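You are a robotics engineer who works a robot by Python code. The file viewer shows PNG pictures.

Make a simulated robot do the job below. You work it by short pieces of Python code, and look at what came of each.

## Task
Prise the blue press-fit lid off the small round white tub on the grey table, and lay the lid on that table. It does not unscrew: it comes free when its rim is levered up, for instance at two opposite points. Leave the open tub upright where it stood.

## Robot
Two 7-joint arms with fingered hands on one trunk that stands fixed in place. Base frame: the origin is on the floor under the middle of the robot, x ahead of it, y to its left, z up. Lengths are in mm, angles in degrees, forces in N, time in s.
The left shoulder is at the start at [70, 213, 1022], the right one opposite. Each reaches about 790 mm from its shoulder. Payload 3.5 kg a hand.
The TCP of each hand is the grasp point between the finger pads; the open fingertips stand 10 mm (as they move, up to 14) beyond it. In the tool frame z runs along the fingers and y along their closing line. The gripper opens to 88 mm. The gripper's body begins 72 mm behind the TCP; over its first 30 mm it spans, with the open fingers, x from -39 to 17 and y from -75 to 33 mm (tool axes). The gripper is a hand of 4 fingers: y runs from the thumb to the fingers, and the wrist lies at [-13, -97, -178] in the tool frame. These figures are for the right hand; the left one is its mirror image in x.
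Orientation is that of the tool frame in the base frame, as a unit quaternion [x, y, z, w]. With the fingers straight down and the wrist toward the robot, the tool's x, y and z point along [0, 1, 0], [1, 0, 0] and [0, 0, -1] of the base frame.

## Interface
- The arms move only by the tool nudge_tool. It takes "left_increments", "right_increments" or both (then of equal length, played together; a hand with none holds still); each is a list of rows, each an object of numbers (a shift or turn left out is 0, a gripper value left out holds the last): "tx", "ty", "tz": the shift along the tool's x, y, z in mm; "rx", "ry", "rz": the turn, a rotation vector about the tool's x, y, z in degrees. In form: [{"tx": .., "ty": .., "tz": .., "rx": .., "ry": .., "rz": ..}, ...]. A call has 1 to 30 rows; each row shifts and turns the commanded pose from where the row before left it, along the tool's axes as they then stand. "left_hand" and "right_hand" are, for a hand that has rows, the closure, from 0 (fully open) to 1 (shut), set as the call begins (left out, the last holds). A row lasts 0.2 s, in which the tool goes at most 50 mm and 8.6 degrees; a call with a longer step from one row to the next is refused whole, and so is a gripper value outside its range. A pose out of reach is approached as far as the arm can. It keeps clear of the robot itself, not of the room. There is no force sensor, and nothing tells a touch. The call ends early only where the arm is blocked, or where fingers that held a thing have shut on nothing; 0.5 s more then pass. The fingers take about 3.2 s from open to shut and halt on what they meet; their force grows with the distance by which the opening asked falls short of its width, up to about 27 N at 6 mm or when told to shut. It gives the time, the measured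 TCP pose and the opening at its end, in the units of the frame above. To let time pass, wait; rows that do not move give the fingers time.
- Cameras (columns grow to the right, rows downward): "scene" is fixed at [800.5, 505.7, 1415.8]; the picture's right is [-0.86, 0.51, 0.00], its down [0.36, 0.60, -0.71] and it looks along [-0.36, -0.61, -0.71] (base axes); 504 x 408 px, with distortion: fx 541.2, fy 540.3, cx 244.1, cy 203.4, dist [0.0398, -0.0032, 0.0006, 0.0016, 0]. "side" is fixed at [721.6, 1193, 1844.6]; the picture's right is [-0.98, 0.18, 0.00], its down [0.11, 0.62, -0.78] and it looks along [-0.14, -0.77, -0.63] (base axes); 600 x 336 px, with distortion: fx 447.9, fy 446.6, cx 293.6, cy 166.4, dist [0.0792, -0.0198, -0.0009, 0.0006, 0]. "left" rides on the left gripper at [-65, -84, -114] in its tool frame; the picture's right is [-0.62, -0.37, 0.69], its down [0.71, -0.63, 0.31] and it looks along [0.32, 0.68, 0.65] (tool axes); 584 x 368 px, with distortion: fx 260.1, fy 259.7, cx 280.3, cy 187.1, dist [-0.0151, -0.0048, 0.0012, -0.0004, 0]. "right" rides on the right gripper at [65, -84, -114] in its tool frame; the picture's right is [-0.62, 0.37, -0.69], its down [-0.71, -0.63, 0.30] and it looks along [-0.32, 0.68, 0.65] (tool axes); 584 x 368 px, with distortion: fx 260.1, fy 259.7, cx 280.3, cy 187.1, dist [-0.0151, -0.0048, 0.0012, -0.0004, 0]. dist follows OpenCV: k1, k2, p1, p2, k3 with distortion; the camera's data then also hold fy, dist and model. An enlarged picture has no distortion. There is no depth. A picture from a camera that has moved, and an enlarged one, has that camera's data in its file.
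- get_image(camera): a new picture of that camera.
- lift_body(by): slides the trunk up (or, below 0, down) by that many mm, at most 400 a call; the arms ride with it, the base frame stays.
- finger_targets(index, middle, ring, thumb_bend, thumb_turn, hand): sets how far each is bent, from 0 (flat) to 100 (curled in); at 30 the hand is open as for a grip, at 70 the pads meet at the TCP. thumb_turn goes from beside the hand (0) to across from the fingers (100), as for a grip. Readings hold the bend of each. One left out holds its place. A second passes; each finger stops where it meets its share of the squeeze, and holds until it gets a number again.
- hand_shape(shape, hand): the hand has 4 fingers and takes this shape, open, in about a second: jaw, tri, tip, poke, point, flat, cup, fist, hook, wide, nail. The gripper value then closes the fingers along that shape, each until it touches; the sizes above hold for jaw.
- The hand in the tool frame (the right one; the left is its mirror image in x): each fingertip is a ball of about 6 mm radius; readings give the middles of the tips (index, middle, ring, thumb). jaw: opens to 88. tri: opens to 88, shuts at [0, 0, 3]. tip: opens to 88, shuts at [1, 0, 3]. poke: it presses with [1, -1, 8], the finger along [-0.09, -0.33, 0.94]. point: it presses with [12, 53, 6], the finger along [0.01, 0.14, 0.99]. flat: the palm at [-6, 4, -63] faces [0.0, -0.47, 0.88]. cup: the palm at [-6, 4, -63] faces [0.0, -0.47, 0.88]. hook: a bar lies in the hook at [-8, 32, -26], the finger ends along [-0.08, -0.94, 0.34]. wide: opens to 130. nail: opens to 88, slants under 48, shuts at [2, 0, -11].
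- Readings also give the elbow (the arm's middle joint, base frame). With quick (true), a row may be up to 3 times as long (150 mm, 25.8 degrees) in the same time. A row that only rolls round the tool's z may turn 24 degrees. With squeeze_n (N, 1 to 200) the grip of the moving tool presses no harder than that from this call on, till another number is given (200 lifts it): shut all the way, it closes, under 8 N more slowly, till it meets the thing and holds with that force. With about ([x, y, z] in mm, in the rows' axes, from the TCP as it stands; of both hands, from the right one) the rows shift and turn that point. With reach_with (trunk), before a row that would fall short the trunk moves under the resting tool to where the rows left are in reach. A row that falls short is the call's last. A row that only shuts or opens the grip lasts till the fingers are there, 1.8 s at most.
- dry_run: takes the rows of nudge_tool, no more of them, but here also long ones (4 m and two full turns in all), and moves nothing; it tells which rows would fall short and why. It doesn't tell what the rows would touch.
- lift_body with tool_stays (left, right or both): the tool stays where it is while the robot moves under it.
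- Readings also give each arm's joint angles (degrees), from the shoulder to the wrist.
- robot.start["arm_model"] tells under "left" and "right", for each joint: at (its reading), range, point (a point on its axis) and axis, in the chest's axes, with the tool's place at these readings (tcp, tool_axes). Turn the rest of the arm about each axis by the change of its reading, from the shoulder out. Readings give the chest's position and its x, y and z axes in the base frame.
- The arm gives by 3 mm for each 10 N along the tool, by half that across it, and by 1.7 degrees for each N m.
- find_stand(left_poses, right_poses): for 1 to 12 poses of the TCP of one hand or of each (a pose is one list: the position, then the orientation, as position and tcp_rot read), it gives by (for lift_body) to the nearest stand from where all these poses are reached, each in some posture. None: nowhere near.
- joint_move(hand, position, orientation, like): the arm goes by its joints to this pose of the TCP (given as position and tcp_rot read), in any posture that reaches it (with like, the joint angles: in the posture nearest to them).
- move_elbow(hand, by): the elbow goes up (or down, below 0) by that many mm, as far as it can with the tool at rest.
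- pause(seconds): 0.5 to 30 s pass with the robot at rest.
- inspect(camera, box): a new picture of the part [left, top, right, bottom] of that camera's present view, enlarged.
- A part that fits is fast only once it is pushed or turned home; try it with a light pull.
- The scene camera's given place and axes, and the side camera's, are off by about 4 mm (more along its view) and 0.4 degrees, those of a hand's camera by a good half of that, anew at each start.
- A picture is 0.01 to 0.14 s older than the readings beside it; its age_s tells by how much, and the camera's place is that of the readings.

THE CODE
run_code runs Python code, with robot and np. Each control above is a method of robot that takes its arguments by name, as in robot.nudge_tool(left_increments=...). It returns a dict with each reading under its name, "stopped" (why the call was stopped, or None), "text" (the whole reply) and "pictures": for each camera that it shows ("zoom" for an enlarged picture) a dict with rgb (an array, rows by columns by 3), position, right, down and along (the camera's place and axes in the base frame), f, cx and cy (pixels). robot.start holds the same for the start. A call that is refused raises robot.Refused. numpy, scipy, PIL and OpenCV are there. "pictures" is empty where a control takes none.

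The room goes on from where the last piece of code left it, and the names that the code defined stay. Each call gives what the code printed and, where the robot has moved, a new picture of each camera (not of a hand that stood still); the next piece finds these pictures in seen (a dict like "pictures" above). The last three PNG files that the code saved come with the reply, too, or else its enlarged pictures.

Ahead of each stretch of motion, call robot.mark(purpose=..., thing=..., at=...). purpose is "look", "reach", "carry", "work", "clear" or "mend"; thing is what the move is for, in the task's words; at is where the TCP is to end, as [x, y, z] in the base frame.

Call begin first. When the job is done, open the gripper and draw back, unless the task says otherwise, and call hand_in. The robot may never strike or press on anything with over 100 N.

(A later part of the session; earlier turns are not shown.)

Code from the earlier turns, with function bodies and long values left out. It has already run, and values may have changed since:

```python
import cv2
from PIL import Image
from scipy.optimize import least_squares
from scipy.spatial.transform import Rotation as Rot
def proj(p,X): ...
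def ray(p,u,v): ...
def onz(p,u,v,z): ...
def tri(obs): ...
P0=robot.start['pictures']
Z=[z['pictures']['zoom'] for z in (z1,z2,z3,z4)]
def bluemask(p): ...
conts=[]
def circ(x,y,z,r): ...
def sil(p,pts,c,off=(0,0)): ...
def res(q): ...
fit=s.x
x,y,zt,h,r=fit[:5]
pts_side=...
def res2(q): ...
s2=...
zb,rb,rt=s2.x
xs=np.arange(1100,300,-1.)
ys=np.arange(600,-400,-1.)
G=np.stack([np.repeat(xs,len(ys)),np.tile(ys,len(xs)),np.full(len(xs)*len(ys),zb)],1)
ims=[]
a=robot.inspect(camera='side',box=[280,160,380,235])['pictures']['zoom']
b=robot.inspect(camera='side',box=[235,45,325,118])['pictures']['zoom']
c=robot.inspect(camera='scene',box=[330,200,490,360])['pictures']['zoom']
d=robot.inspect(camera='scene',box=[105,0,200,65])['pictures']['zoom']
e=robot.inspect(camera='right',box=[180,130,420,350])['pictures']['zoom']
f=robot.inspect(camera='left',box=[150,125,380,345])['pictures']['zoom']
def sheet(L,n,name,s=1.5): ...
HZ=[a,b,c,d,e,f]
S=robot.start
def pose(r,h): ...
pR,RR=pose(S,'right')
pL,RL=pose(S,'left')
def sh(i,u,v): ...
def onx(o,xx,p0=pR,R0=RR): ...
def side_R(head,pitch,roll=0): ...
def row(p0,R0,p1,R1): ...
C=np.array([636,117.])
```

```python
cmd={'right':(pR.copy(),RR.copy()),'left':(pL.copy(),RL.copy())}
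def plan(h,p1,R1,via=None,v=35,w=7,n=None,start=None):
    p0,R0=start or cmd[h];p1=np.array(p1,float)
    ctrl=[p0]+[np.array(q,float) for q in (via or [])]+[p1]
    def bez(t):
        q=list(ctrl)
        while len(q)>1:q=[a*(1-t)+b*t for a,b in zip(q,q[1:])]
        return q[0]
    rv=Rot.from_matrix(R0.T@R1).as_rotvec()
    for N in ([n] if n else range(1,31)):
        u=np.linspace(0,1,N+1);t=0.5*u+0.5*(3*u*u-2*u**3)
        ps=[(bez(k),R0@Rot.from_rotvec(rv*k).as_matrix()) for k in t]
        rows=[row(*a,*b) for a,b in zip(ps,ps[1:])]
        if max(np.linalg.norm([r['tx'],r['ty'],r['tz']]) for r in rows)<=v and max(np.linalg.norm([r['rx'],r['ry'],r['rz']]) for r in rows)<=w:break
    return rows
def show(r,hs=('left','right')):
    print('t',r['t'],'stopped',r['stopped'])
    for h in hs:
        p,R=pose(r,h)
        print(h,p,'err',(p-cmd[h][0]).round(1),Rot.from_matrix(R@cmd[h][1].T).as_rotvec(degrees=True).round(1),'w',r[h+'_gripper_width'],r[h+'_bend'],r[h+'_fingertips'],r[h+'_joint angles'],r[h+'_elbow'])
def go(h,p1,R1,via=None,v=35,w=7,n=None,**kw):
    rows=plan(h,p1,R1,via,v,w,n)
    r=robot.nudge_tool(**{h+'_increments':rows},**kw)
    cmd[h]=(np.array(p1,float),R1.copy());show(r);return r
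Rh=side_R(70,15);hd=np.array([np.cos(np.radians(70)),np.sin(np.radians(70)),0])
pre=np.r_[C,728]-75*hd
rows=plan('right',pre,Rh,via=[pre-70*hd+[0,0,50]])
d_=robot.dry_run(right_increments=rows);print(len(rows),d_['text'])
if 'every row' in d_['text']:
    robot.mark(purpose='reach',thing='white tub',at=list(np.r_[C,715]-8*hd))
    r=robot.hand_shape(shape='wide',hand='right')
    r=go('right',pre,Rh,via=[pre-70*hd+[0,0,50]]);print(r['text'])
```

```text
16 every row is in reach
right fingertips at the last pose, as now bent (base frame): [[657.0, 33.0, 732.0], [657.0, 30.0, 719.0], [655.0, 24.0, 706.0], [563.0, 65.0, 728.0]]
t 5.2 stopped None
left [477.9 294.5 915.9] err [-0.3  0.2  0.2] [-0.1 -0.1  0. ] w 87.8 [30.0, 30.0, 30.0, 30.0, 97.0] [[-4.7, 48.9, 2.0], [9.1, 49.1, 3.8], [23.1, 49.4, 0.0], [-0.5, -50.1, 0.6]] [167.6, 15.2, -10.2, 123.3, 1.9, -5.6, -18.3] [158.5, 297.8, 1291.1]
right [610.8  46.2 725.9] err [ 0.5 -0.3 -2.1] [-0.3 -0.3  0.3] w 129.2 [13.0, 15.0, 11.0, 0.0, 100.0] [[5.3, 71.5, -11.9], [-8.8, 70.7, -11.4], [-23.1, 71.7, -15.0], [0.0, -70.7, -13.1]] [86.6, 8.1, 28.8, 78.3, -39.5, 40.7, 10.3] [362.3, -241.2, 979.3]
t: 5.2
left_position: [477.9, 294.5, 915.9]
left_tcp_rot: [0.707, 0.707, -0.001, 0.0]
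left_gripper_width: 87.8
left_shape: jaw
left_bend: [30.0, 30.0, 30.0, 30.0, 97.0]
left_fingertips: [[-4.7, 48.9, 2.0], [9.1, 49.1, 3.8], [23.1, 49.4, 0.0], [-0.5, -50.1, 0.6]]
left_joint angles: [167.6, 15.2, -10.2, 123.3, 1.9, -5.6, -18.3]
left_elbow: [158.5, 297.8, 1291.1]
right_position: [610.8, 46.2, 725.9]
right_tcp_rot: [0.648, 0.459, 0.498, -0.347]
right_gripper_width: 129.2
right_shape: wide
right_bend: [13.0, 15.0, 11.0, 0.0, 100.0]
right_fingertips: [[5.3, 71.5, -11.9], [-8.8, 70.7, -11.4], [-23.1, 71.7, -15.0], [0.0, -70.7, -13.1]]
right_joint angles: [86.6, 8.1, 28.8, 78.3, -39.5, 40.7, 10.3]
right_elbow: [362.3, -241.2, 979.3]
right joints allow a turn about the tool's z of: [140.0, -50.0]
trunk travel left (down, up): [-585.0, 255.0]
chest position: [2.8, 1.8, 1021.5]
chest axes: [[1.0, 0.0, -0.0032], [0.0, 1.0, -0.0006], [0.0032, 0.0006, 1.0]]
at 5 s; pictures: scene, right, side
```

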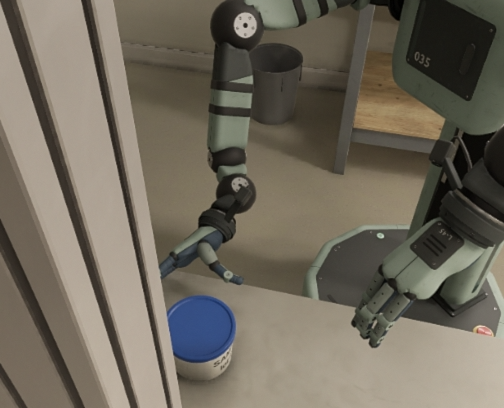

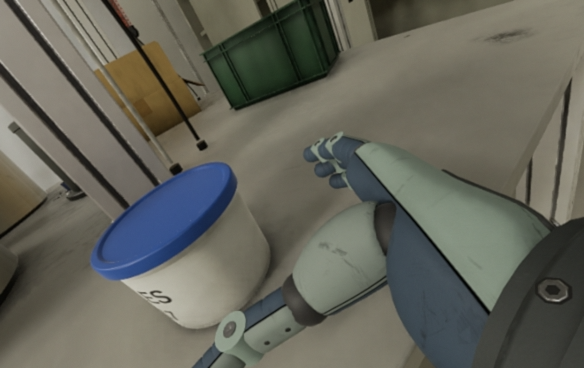

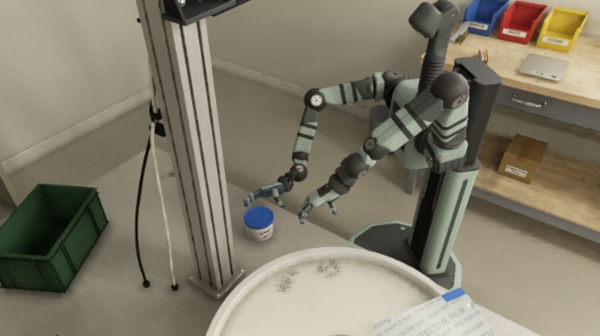

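```python
z5=robot.inspect(camera='right',box=[70,152,290,338]);print(z5.get('right_position'))
z5=z5['pictures']['zoom']
m=bluemask(z5);c5=max(cv2.findContours(m,cv2.RETR_EXTERNAL,cv2.CHAIN_APPROX_NONE)[0],key=len)[::3,0,:].astype(float)
views=[(Z[0],'scene',conts[0]),(Z[1],'left',conts[1]),(Z[2],'side',conts[2]),(Z[3],'right',conts[3]),(z5,'right',c5)]
CN=['scene','side','left','right']
def adj(p,e):
    M=np.c_[p['right'],p['down'],p['along']];q=dict(p)
    q['position']=p['position']+M@e[:3];M=M@Rot.from_rotvec(e[3:]*0.1,degrees=True).as_matrix()
    q['right'],q['down'],q['along']=M.T;return q
SG=np.r_[[2.5,2.5,4,2.5,2.5,2.5]*2,[1.4,1.4,2.2,1.4,1.4,1.4]*2]
def lidpts(x,y,zt,h,r): return np.r_[circ(x,y,zt,r-1),circ(x,y,zt-1,r),circ(x,y,zt-h,r)]
def res3(q):
    E=q[5:29].reshape(4,6);pts=lidpts(*q[:5]);D=q[29:].reshape(-1,3)
    return np.concatenate([sil(adj(p,E[CN.index(n)]),pts+D[i],c)*0.3 for i,(p,n,c) in enumerate(views)]+[q[5:29]/SG,q[29:]/0.7])
def lsq(f,q0,**k): return least_squares(f,q0,jac=lambda q:np.array([(f(q+e*0.05)-f(q-e*0.05))/0.1 for e in np.eye(len(q))]).T,max_nfev=25,**k)
s3=lsq(res3,np.r_[fit[:5],np.zeros(24+3*len(views))]);print(s3.x[:5].round(1),s3.x[5:29].reshape(4,6).round(1),s3.x[29:].round(1),s3.cost)
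print(np.sqrt(np.diag(np.linalg.inv(s3.jac.T@s3.jac)))[:5].round(2))
E=dict(zip(CN,s3.x[5:29].reshape(4,6)))
im=cv2.resize(z5['rgb'],None,fx=2,fy=2,interpolation=cv2.INTER_CUBIC)
for u,v in (proj(adj(z5,E['right']),lidpts(*s3.x[:5])+s3.x[-3:])+.5)*2: cv2.circle(im,(int(u),int(v)),1,(255,0,0),-1)
Image.fromarray(im).save('a.png')
za=robot.inspect(camera='right',box=[200,155,270,215])['pictures']['zoom'];zb_=robot.inspect(camera='right',box=[80,245,150,305])['pictures']['zoom']
zc=robot.inspect(camera='scene',box=[150,200,280,305])['pictures']['zoom'];zd=robot.inspect(camera='side',box=[220,160,330,245])['pictures']['zoom']
sheet([za,zb_,zc,zd],2,'b.png')
```

```text
None
[635.8 114.5 756.5   8.9  51.9] [[ 0.8 -0.2  2.6  0.3  1.8 -0.9]
 [ 0.7  0.  -0.1 -0.2  2.1 -0.5]
 [ 0.2  0.7 -1.5 -0.2  0.4  0.2]
 [ 0.2 -0.4  3.5  0.3  0.4 -0. ]] [ 0.1  0.   0.   0.2 -0.1 -0.   0.1 -0.   0.  -0.   0.1 -0.  -0.4 -0.1
 -0. ] 10.087196237999242
[1.44 0.8  1.29 0.29 0.2 ]
at 5 s; pictures: a.png, b.png
```

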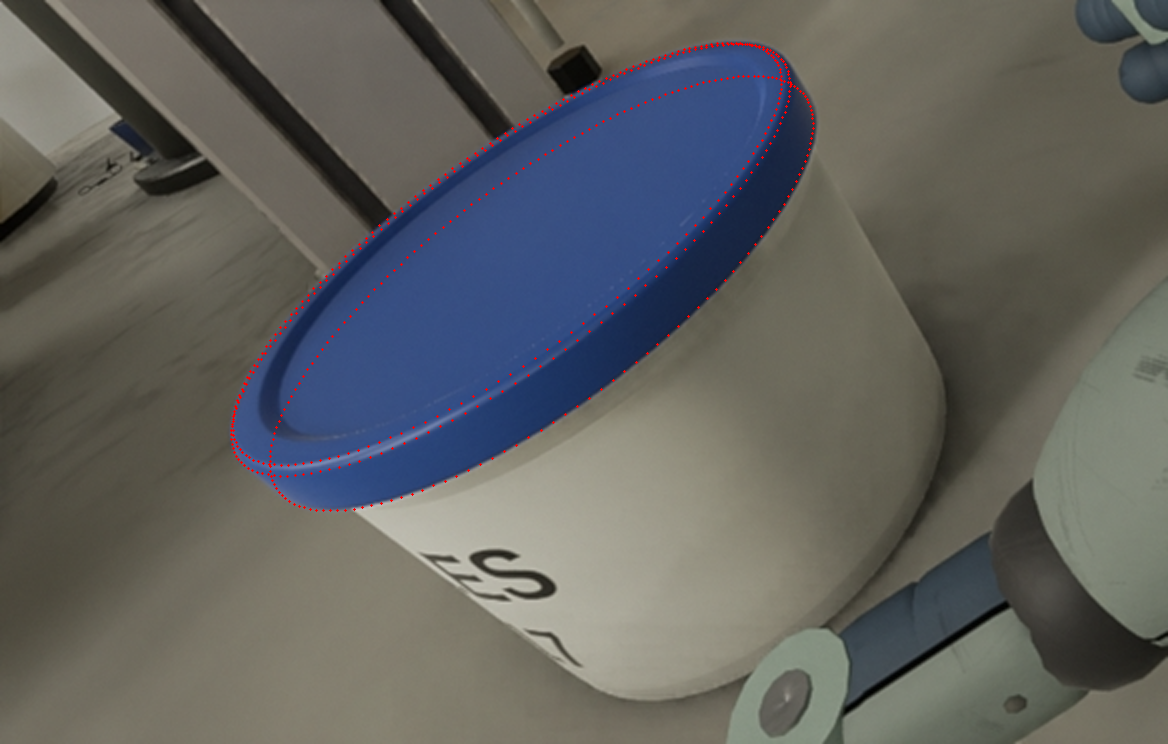

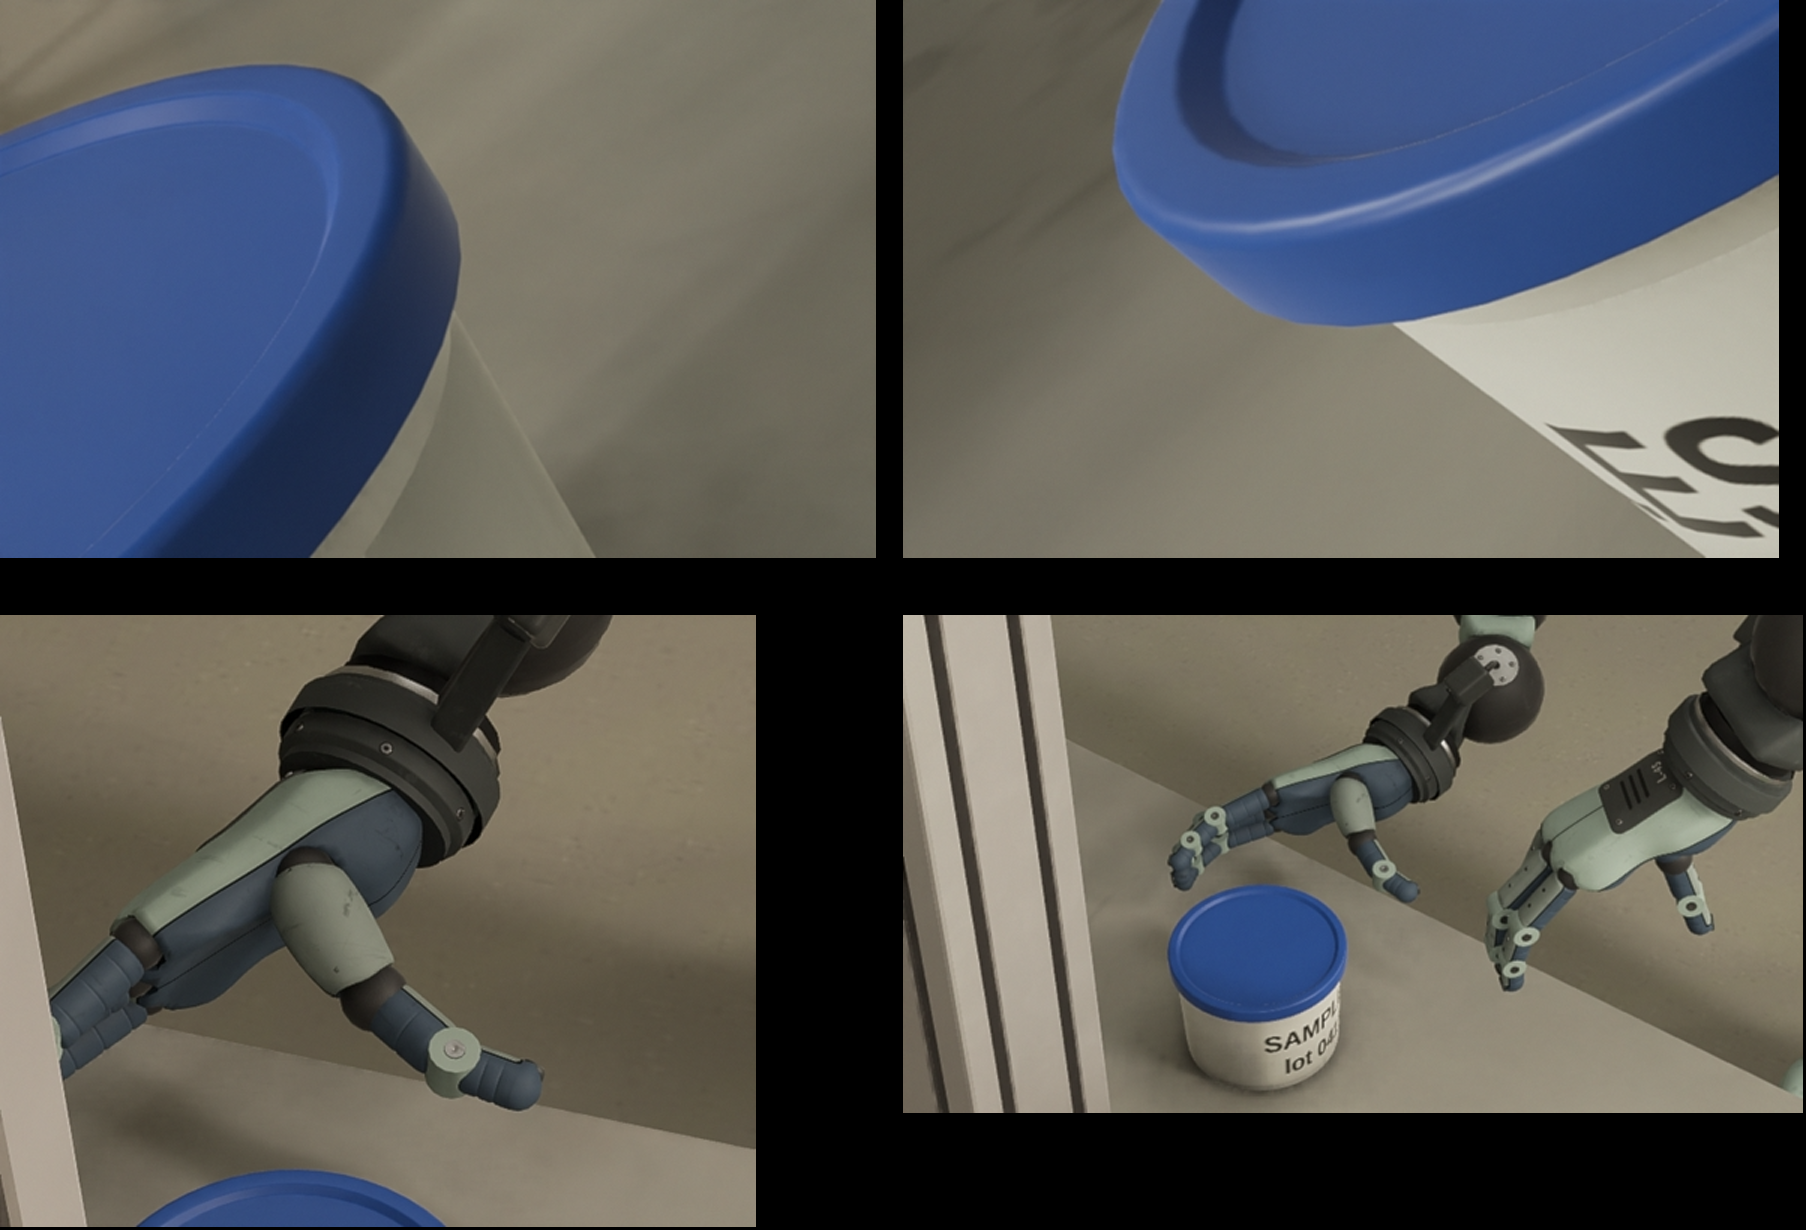

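```python
x,y,zt,h,r_=s3.x[:5];C=np.array([x,y])
p5=adj(z5,E['right'])
w5=np.array([(816,152),(870,249),(935,364),(355,511),(480,601),(598,688),(660,701),(720,690),(850,603),(900,540),(940,455)])/2-.5
def res4(q):
    zb,rb,rt=q
    pts=np.r_[circ(x,y,zt-h,rt),circ(x,y,zb+3,rb),circ(x,y,zb,rb-3)]+s3.x[-3:]
    o=[sil(p5,pts,w5)+.5, sil(adj(za,E['right']),pts,np.array([(455,316),(594,556)])/1.5)+.5, sil(adj(zb_,E['right']),pts,np.array([(1393-903,324),(1705-903,556)])/1.5)+.5]
    o+=[sil(adj(Z[i],E[views[i][1]]),pts,np.array(c,float))+.5 for i,c in pts_side.items()]
    return np.concatenate(o)
s4=lsq(res4,[680,46,48]);print(s4.x,s4.fun.round(1))
pr,Rr=pose(r,'right')
for n,o in {'tMCP':[(adj(zc,E['scene']),372/1.5,(993-615)/1.5),(adj(zd,E['side']),(1361-903)/1.5,(838-615)/1.5),(adj(seen['right'],E['right']),308,298)],
 'tTip':[(adj(zc,E['scene']),518/1.5,(1087-615)/1.5),(adj(zd,E['side']),(1409-903)/1.5,(890-615)/1.5)]}.items():
    print(n,[onx(k,0,pr,Rr).round(1) for k in o])
```

```text
[678.88105043  45.33331528  48.30595545] [-0.7  0.2  0.7  1.   2.2  2.1  1.2 -0.4 -0.5  0.  -0.  -4.  -4.2  2.7
  2.7 -0.2 -0.1 -2.3 -2.  -1.2 -0.4 -1.  -2.6  1.2  1.1  1.8  1.3  0.9
  0.4  1.3  1.1  0.6 -0.3 -0.4  0.3 -1.  -1.2 -0.6 -0.2  1.  -0.3 -1.4
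 -1.2  0.5  0.5  0.  -1.8 -2.7 -1.6 -1.1 -0.   0.6  1.2  3.7]
tMCP [array([  0. , -39.1, -46.2]), array([  0. , -37.5, -47.3]), array([  0. , -40.4, -46.1])]
tTip [array([  0. , -73.5, -12.8]), array([  0. , -73.2, -14.6])]
at 5 s; pictures: none, as the robot has not moved
```

```python
hold=np.r_[C,716]-9*hd-1.5*Rh[:,1]
robot.mark(purpose='reach',thing='white tub',at=list(hold))
r=go('right',hold,Rh,via=[hold-35*hd],v=18)
r=robot.nudge_tool(right_increments=[{}],right_hand=1.0);show(r);print(r['text'])
```

```text
t 6.7 stopped None
left [477.8 294.8 915.8] err [-0.4  0.5  0.1] [-0.1 -0.1  0. ] w 87.8 [30.0, 30.0, 30.0, 30.0, 97.0] [[-4.7, 48.9, 2.0], [9.1, 49.1, 3.8], [23.1, 49.4, 0.0], [-0.5, -50.1, 0.6]] [167.6, 15.2, -10.2, 123.3, 1.9, -5.6, -18.3] [158.5, 297.8, 1291.1]
right [632.5 107.1 714.4] err [ 1.2  0.6 -1.6] [ 0.1  0.1 -0.2] w 129.2 [13.0, 15.0, 11.0, 0.0, 100.0] [[5.3, 71.5, -11.9], [-8.8, 70.7, -11.4], [-23.1, 71.7, -15.0], [0.0, -70.7, -13.1]] [80.8, -0.3, 35.5, 64.0, -28.5, 37.8, 16.6] [357.3, -197.2, 954.1]
t 9.5 stopped None
left [477.8 294.7 915.8] err [-0.4  0.4  0.1] [-0.1 -0.1  0. ] w 87.8 [30.0, 30.0, 30.0, 30.0, 97.0] [[-4.7, 48.9, 2.0], [9.1, 49.1, 3.8], [23.1, 49.4, 0.0], [-0.5, -50.1, 0.6]] [167.6, 15.2, -10.2, 123.3, 1.9, -5.6, -18.3] [158.5, 297.8, 1291.1]
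right [630.3 106.7 715.4] err [-1.   0.2 -0.6] [ 0.1  0.1 -0.2] w 78.0 [33.0, 36.0, 39.0, 36.0, 97.0] [[4.9, 46.1, 4.3], [-10.2, 43.3, 3.5], [-22.9, 40.9, 0.9], [1.1, -52.4, 1.4]] [80.9, -0.2, 35.4, 64.0, -28.5, 37.9, 16.6] [356.9, -196.2, 952.8]
t: 9.5
left_position: [477.8, 294.7, 915.8]
left_tcp_rot: [0.707, 0.707, -0.001, 0.0]
left_gripper_width: 87.8
left_shape: jaw
left_bend: [30.0, 30.0, 30.0, 30.0, 97.0]
left_fingertips: [[-4.7, 48.9, 2.0], [9.1, 49.1, 3.8], [23.1, 49.4, 0.0], [-0.5, -50.1, 0.6]]
left_joint angles: [167.6, 15.2, -10.2, 123.3, 1.9, -5.6, -18.3]
left_elbow: [158.5, 297.8, 1291.1]
right_position: [630.3, 106.7, 715.4]
right_tcp_rot: [0.651, 0.453, 0.499, -0.349]
right_gripper_width: 78.0
right_shape: wide
right_bend: [33.0, 36.0, 39.0, 36.0, 97.0]
right_fingertips: [[4.9, 46.1, 4.3], [-10.2, 43.3, 3.5], [-22.9, 40.9, 0.9], [1.1, -52.4, 1.4]]
right_joint angles: [80.9, -0.2, 35.4, 64.0, -28.5, 37.9, 16.6]
right_elbow: [356.9, -196.2, 952.8]
right joints allow a turn about the tool's z of: [110.0, -40.0]
trunk travel left (down, up): [-585.0, 255.0]
chest position: [2.8, 2.0, 1021.5]
chest axes: [[1.0, 0.0, -0.0031], [0.0, 1.0, -0.0009], [0.0031, 0.0009, 1.0]]
at 10 s; pictures: scene, right, side
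```

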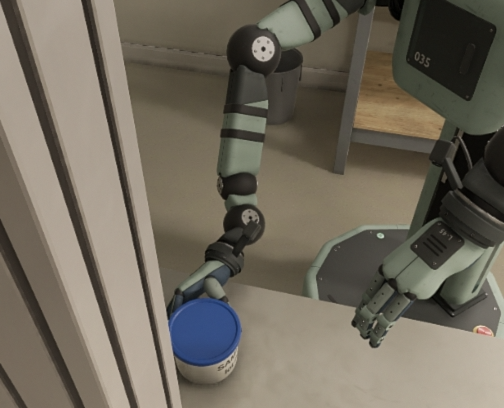

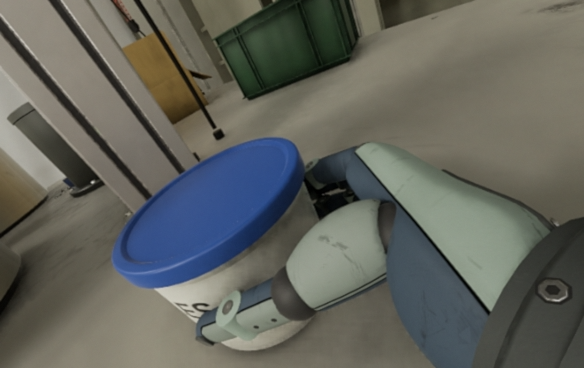

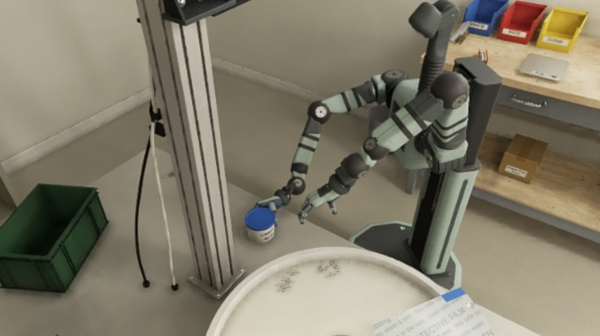

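```python
LID0=lidpts(0,0,0,8.9,51.9)
def zoom_at(cam,X,rad,cur=None):
    p=cur or robot.get_image(camera=cam)['pictures'][cam]
    pts=np.array(X)+rad*np.array([[1,0,0],[-1,0,0],[0,1,0],[0,-1,0],[.7,.7,0],[-.7,.7,0],[.7,-.7,0],[-.7,-.7,0],[0,0,1],[0,0,-1]])
    uv=proj(adj(p,E[cam]),pts);H,W=p['rgb'].shape[:2]
    b=[max(0,uv[:,0].min()),max(0,uv[:,1].min()),min(W,uv[:,0].max()),min(H,uv[:,1].max())]
    return robot.inspect(camera=cam,box=[int(v) for v in b])['pictures']['zoom']
def lidcont(p):
    a=cv2.GaussianBlur(p['rgb'],(3,3),0).astype(float)
    m=(((a[...,2]-a[...,0])>22)&(a[...,2]>1.42*a[...,1])).astype(np.uint8)
    m=cv2.morphologyEx(m,cv2.MORPH_OPEN,np.ones((5,5),np.uint8))
    n,l,s,c=cv2.connectedComponentsWithStats(m);m=(l==1+np.argmax(s[1:,4])).astype(np.uint8)
    m=(cv2.dilate(m,np.ones((5,5),np.uint8))&((a[...,2]-a[...,0])>20)).astype(np.uint8)
    c=max(cv2.findContours(m,cv2.RETR_EXTERNAL,cv2.CHAIN_APPROX_NONE)[0],key=len)
    hu=cv2.convexHull(c);c=c[::4,0,:].astype(float)
    return np.array([q for q in c if cv2.pointPolygonTest(hu,(q[0],q[1]),True)<1.5])
def lidpose(q): return LID0@Rot.from_rotvec([q[3],q[4],0],degrees=True).as_matrix().T+q[:3]
def measure(q0,cams=('scene','side','right'),rad=80,name='m.png'):
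    zs=[zoom_at(c,np.array(q0[:3])-[0,0,15],rad) for c in cams];cs=[lidcont(z) for z in zs];ps=[adj(z,E[c]) for z,c in zip(zs,cams)]
    f=lambda q:np.concatenate([sil(p,lidpose(q),c) for p,c in zip(ps,cs)])
    s=lsq(f,np.array(q0,float),loss='soft_l1');s=lsq(f,s.x,loss='cauchy')
    print('lid',s.x.round(1),'med',np.median(abs(s.fun)).round(2))
    ims=[]
    for p in ps:
        im=p['rgb'].copy()
        for u,v in proj(p,lidpose(s.x)[np.r_[0:180:6,360:540:6]]): cv2.circle(im,(int(round(u)),int(round(v))),0,(255,0,0),-1)
        ims.append(im)
    sheet(ims,2,name);global LZ;LZ=ps
    return s.x
L=measure([634,120,756.5,0,0],('scene','side','right','left'))
pr,Rr=pose(r,'right');print((np.array(r['right_fingertips'])@Rr.T+pr).round(1),Rr.T@(np.r_[L[:2],pr[2]]-pr))
for t in np.array(r['right_fingertips'])@Rr.T+pr: print(np.linalg.norm(t[:2]-L[:2]),np.degrees(np.arctan2(t[1]-L[1],t[0]-L[0])))
```

```text
lid [ 6.325e+02  1.228e+02  7.571e+02 -2.000e-01  6.000e-01] med 0.5
[[675.4  95.8 718.9]
 [671.2  92.4 704.5]
 [666.9  87.8 693. ]
 [581.7 126.4 716.2]] [ 4.07761171 -3.52336292 15.28477181]
50.70946883620509 -32.068636647570365
49.16574224738161 -38.08625992885761
49.03219632723966 -45.41745999482846
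50.89109190039901 175.94774034222718
at 10 s; pictures: m.png
```

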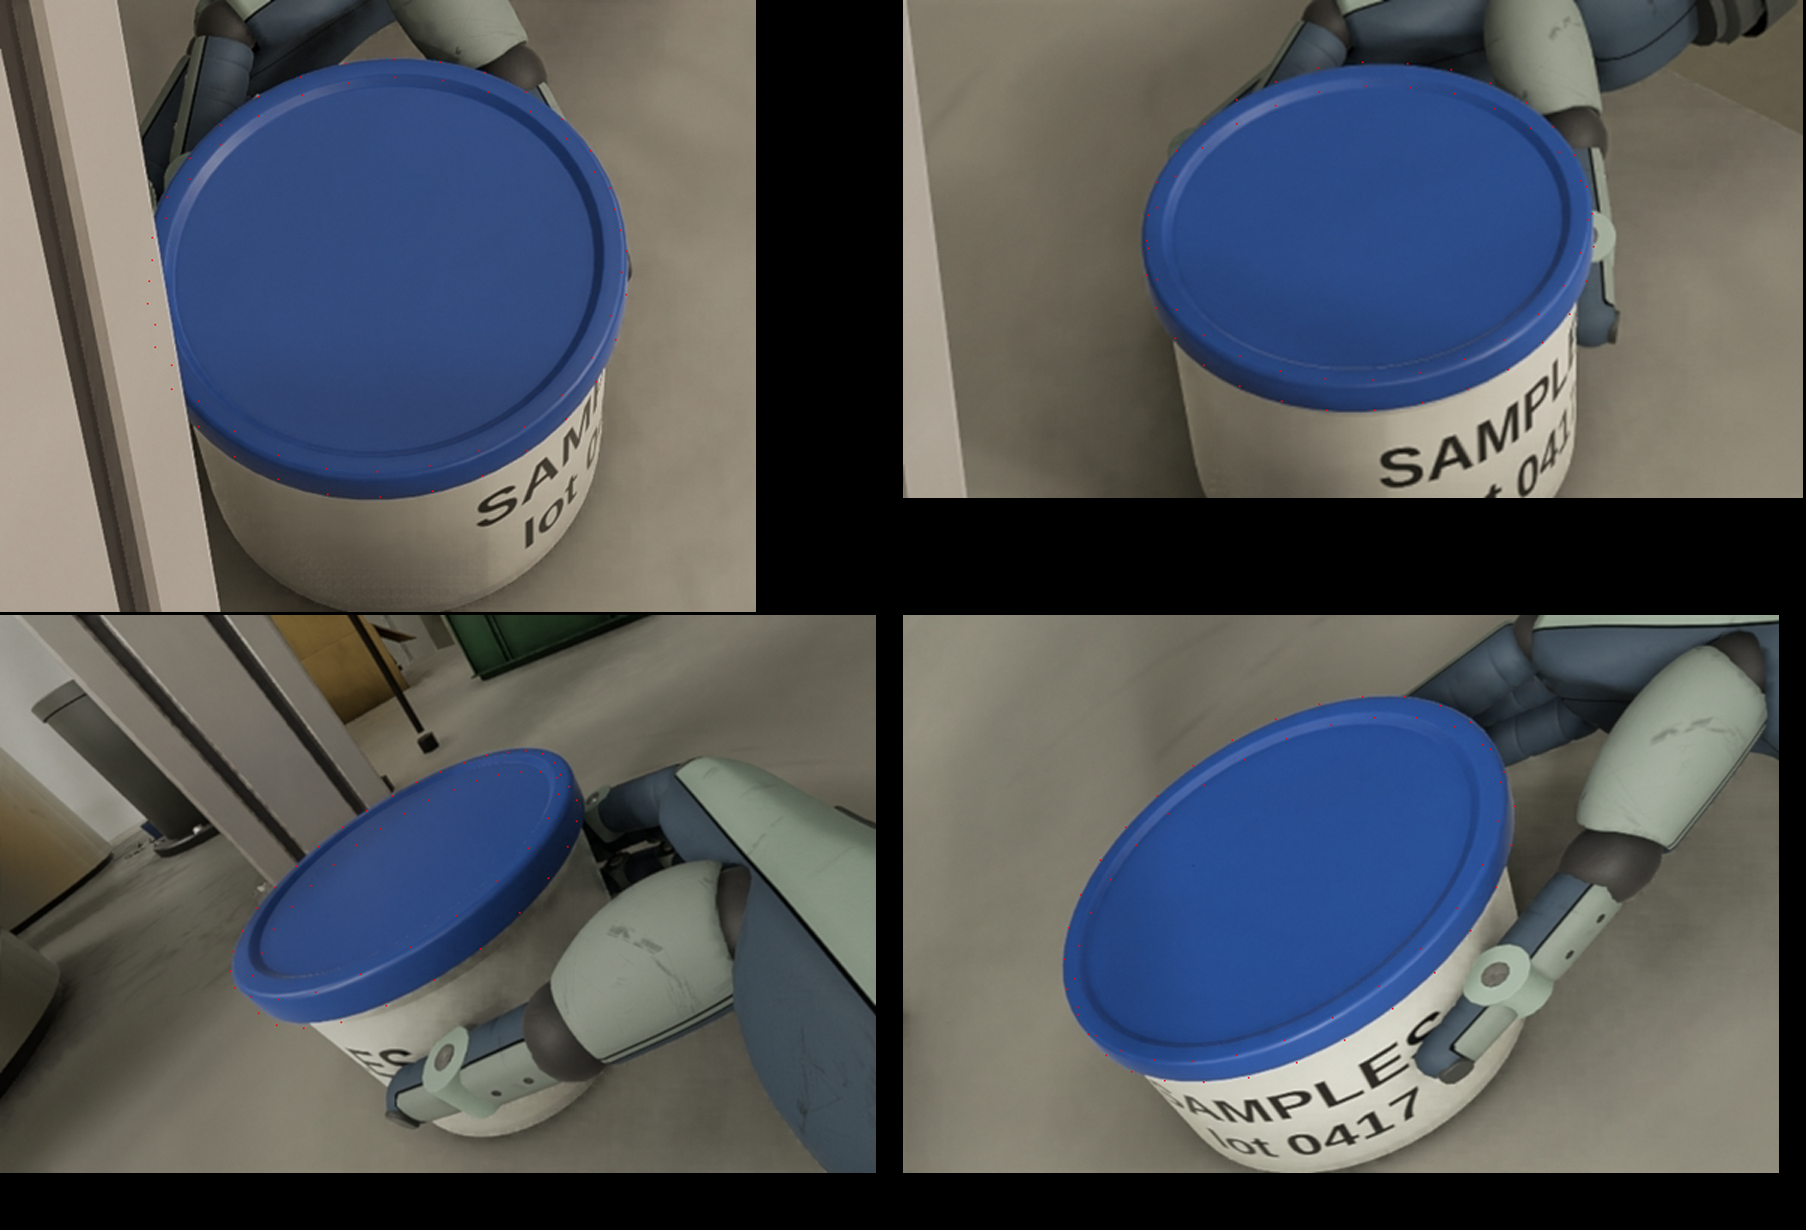

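```python
robot.mark(purpose='reach',thing='rim of the blue lid',at=[650,118,738])
r=robot.hand_shape(shape='hook',hand='left');show(r)
pl,Rl=pose(r,'left')
HK=[adj(zoom_at(c,pl+Rl@[0,10,-40],75),E[c]) for c in ('scene','side')]+[adj(robot.get_image(camera='left')['pictures']['left'],E['left'])]
sheet(HK,2,'h.png')
```

```text
t 11.1 stopped None
left [477.8 294.8 915.8] err [-0.4  0.5  0.1] [-0.1 -0.1  0. ] w 39.8 [56.0, 48.0, 56.0, 74.0, 14.0] [[-7.0, 29.7, -12.1], [8.4, 33.9, -6.5], [24.2, 27.4, -12.4], [-41.7, 41.8, -35.6]] [167.6, 15.2, -10.2, 123.3, 1.9, -5.6, -18.3] [158.5, 297.8, 1291.1]
right [630.1 106.8 715.2] err [-1.2  0.3 -0.8] [ 0.1  0.1 -0.2] w 78.8 [33.0, 36.0, 38.0, 37.0, 98.0] [[5.1, 45.6, 3.3], [-8.7, 45.4, 2.9], [-22.9, 40.9, 0.9], [0.6, -51.2, 0.8]] [80.9, -0.2, 35.4, 64.0, -28.5, 37.8, 16.6] [356.9, -196.2, 952.8]
at 11 s; pictures: scene, left, side, h.png
```

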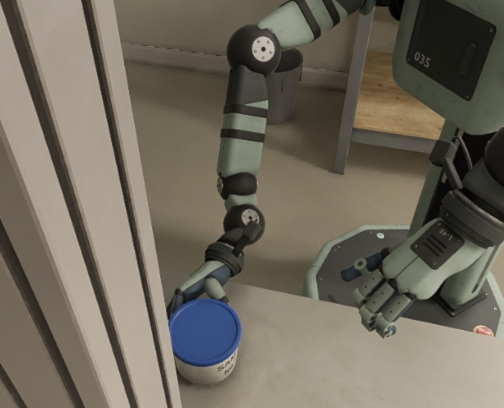

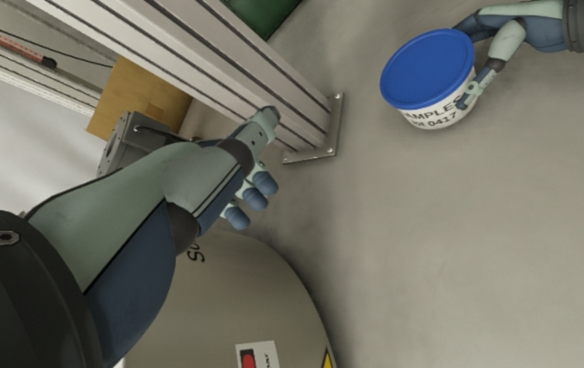

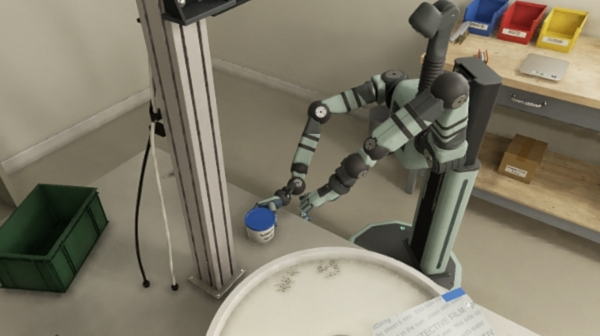

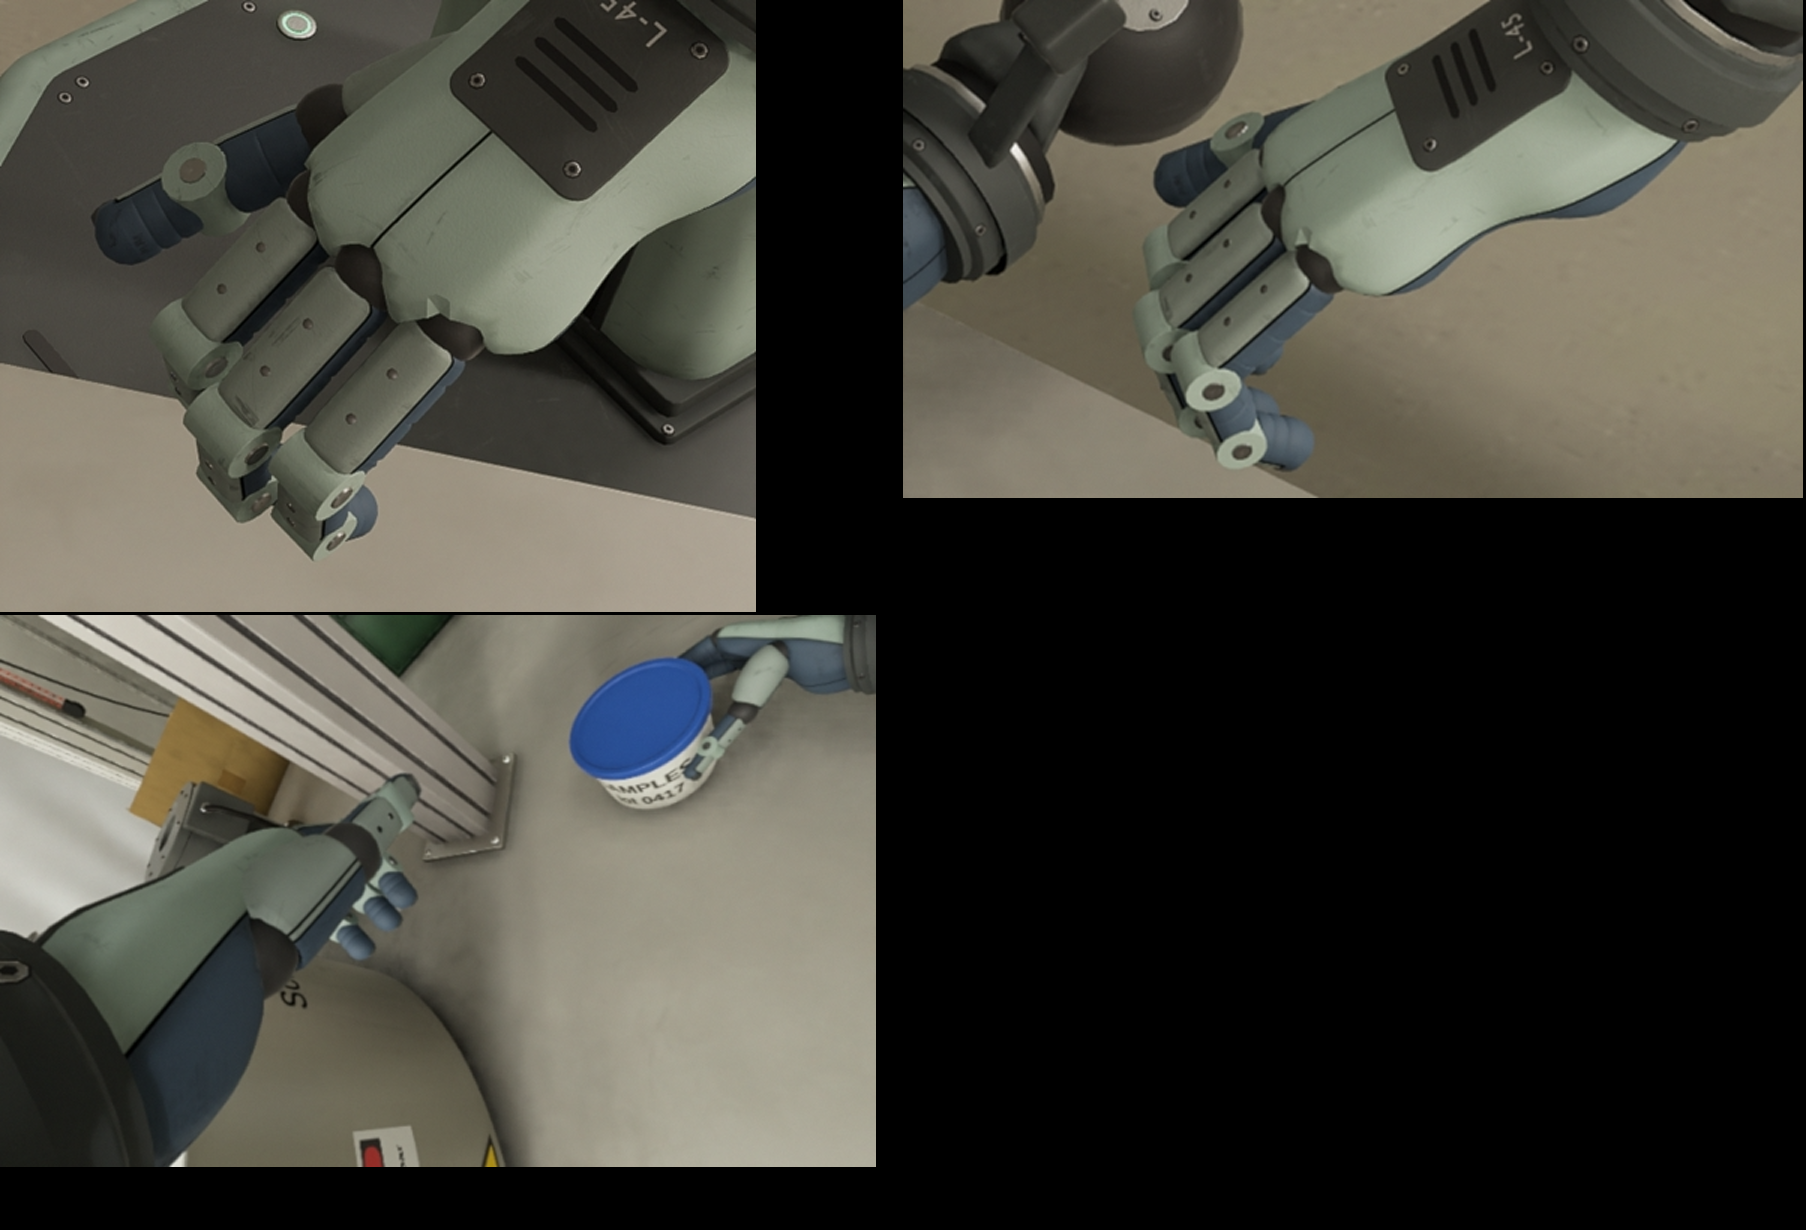

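```python
pts=np.array([onz(HK[2],u/1.5,(v-615)/1.5,679) for u,v in [(330,962),(375,976),(420,1010),(460,1060),(490,1120),(503,1160)]]);print(pts.round())
sd=least_squares(lambda q:np.hypot(pts[:,0]-q[0],pts[:,1]-q[1])-q[2],[550,650,200]);print(sd.x)
for zz in (1000,1100,1200,1300):
    pts=np.array([onz(adj(seen['side'],E['side']),u,v,zz) for u,v in [(208,330),(230,290),(270,262),(325,248),(380,254),(420,272),(442,292)]])
    print(zz,least_squares(lambda q:np.hypot(pts[:,0]-q[0],pts[:,1]-q[1])-q[2],[550,650,200]).x.round())
def top_R(psi,tau=0,sig=0):
    a=np.radians(psi);yv=np.array([np.cos(a),np.sin(a),0]);zv=np.array([0,0,-1.]);xv=np.cross(yv,zv)
    return np.c_[xv,yv,zv]@Rot.from_euler('y',sig,degrees=True).as_matrix()@Rot.from_euler('x',tau,degrees=True).as_matrix()
Rk=top_R(-13,15);print(Rk.round(2))
tips=np.array(r['left_fingertips'])
def hookpos(L,Rk,tips,rad,zc):
    a,b=Rk@tips[0],Rk@tips[2];m=(a+b)/2;ch=(b-a)[:2];n=np.array([ch[1],-ch[0]]);n/=np.linalg.norm(n)
    d=np.sqrt(rad**2-(np.linalg.norm(ch)/2)**2)
    return np.r_[L[:2]+n*d,zc]-m,np.r_[n,0]
pk,nk=hookpos(L,Rk,tips,65,740);print(pk,nk,(tips@Rk.T+pk).round(1))
print('cams',pk+Rk@[-65,-84,-114],pr+Rr@[65,-84,-114],'wrist',pk+Rk@[13,-97,-178])
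via=[pk+nk*5+[0,0,170],pk+nk*12+[0,0,70]]
rows=plan('left',pk,Rk,via=via,v=35);print(len(rows),robot.dry_run(left_increments=rows)['text'])
```

```text
[[818. 608. 679.]
 [722. 529. 679.]
 [629. 482. 679.]
 [549. 461. 679.]
 [486. 460. 679.]
 [454. 466. 679.]]
[498.49004648 877.63350772 416.45806975]
1000 [540. 768. 280.]
1100 [562. 818. 247.]
1200 [  -38659. -2099215.  2100303.]
1300 [  -59892. -3235868.  3237228.]
[[ 0.22  0.94 -0.25]
 [ 0.97 -0.22  0.06]
 [ 0.   -0.26 -0.97]]
[662.87352344 111.35417981 735.55669237] [ 0.98749934 -0.15762314  0.        ] [[692.3  97.4 739.6]
 [698.3 111.8 733.1]
 [697.2 128.3 740.4]
 [701.8  59.6 759.1]]
cams [597.94264166  59.63488803 867.41303635] [519.39910263  48.09318192 807.82960477] wrist [619.39349807 134.73428802 932.59693682]
17 every row is in reach
left fingertips at the last pose, as now bent (base frame): [[693.0, 97.0, 741.0], [699.0, 112.0, 734.0], [698.0, 128.0, 743.0], [702.0, 60.0, 761.0]]
at 11 s; pictures: scene, side
```

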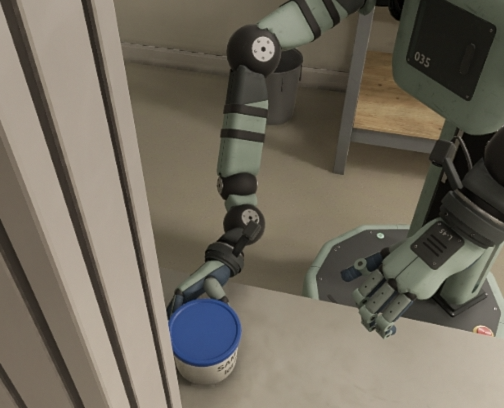

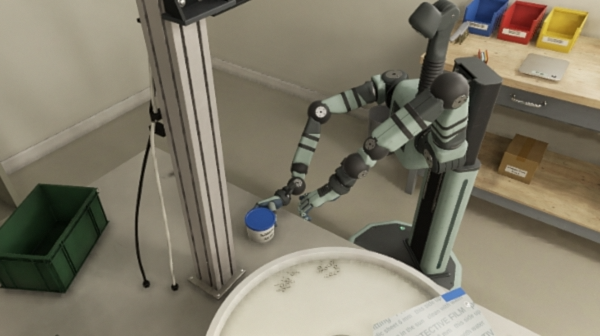

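```python
robot.mark(purpose='reach',thing='rim of the blue lid',at=list(pk-11*nk))
r=go('left',pk,Rk,via=via,v=35)
def rel(r,h,L):
    p,R=pose(r,h)
    for n,t in zip('imrt',np.array(r[h+'_fingertips'])@R.T+p): print(h,n,'rad %.1f az %.0f z %.1f'%(np.linalg.norm(t[:2]-L[:2]),np.degrees(np.arctan2(t[1]-L[1],t[0]-L[0])),t[2]))
L=measure(L,('scene','side','right','left'),rad=85);rel(r,'left',L);rel(r,'right',L)
```

```text
t 15.6 stopped None
left [663.7 112.  737.3] err [0.8 0.6 1.7] [ 0.2 -0.4  0.2] w 39.8 [59.0, 52.0, 58.0, 79.0, 13.0] [[-7.3, 27.3, -13.4], [9.1, 30.3, -8.1], [23.6, 25.4, -13.2], [-40.7, 40.2, -35.3]] [106.5, -6.6, 6.3, 50.3, 2.9, -33.5, -7.7] [358.5, 175.2, 1080.2]
right [630.3 106.3 715.2] err [-1.  -0.2 -0.8] [ 0.1  0.1 -0.2] w 77.8 [34.0, 36.0, 38.0, 37.0, 97.0] [[5.8, 44.5, 3.9], [-8.9, 43.1, 4.5], [-22.7, 41.7, 0.6], [0.4, -52.5, 0.3]] [81.0, -0.2, 35.4, 64.4, -28.6, 38.1, 16.5] [356.9, -196.2, 952.8]
lid [ 6.324e+02  1.230e+02  7.567e+02 -7.000e-01 -7.000e-01] med 0.7
left i rad 63.7 az -23 z 743.3
left m rad 64.5 az -8 z 737.5
left r rad 64.0 az 5 z 743.7
left t rad 92.3 az -42 z 761.1
right i rad 49.6 az -33 z 719.7
right m rad 49.0 az -37 z 705.3
right r rad 50.4 az -46 z 693.0
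right t rad 51.2 az 178 z 715.6
at 16 s; pictures: scene, left, side, m.png
```

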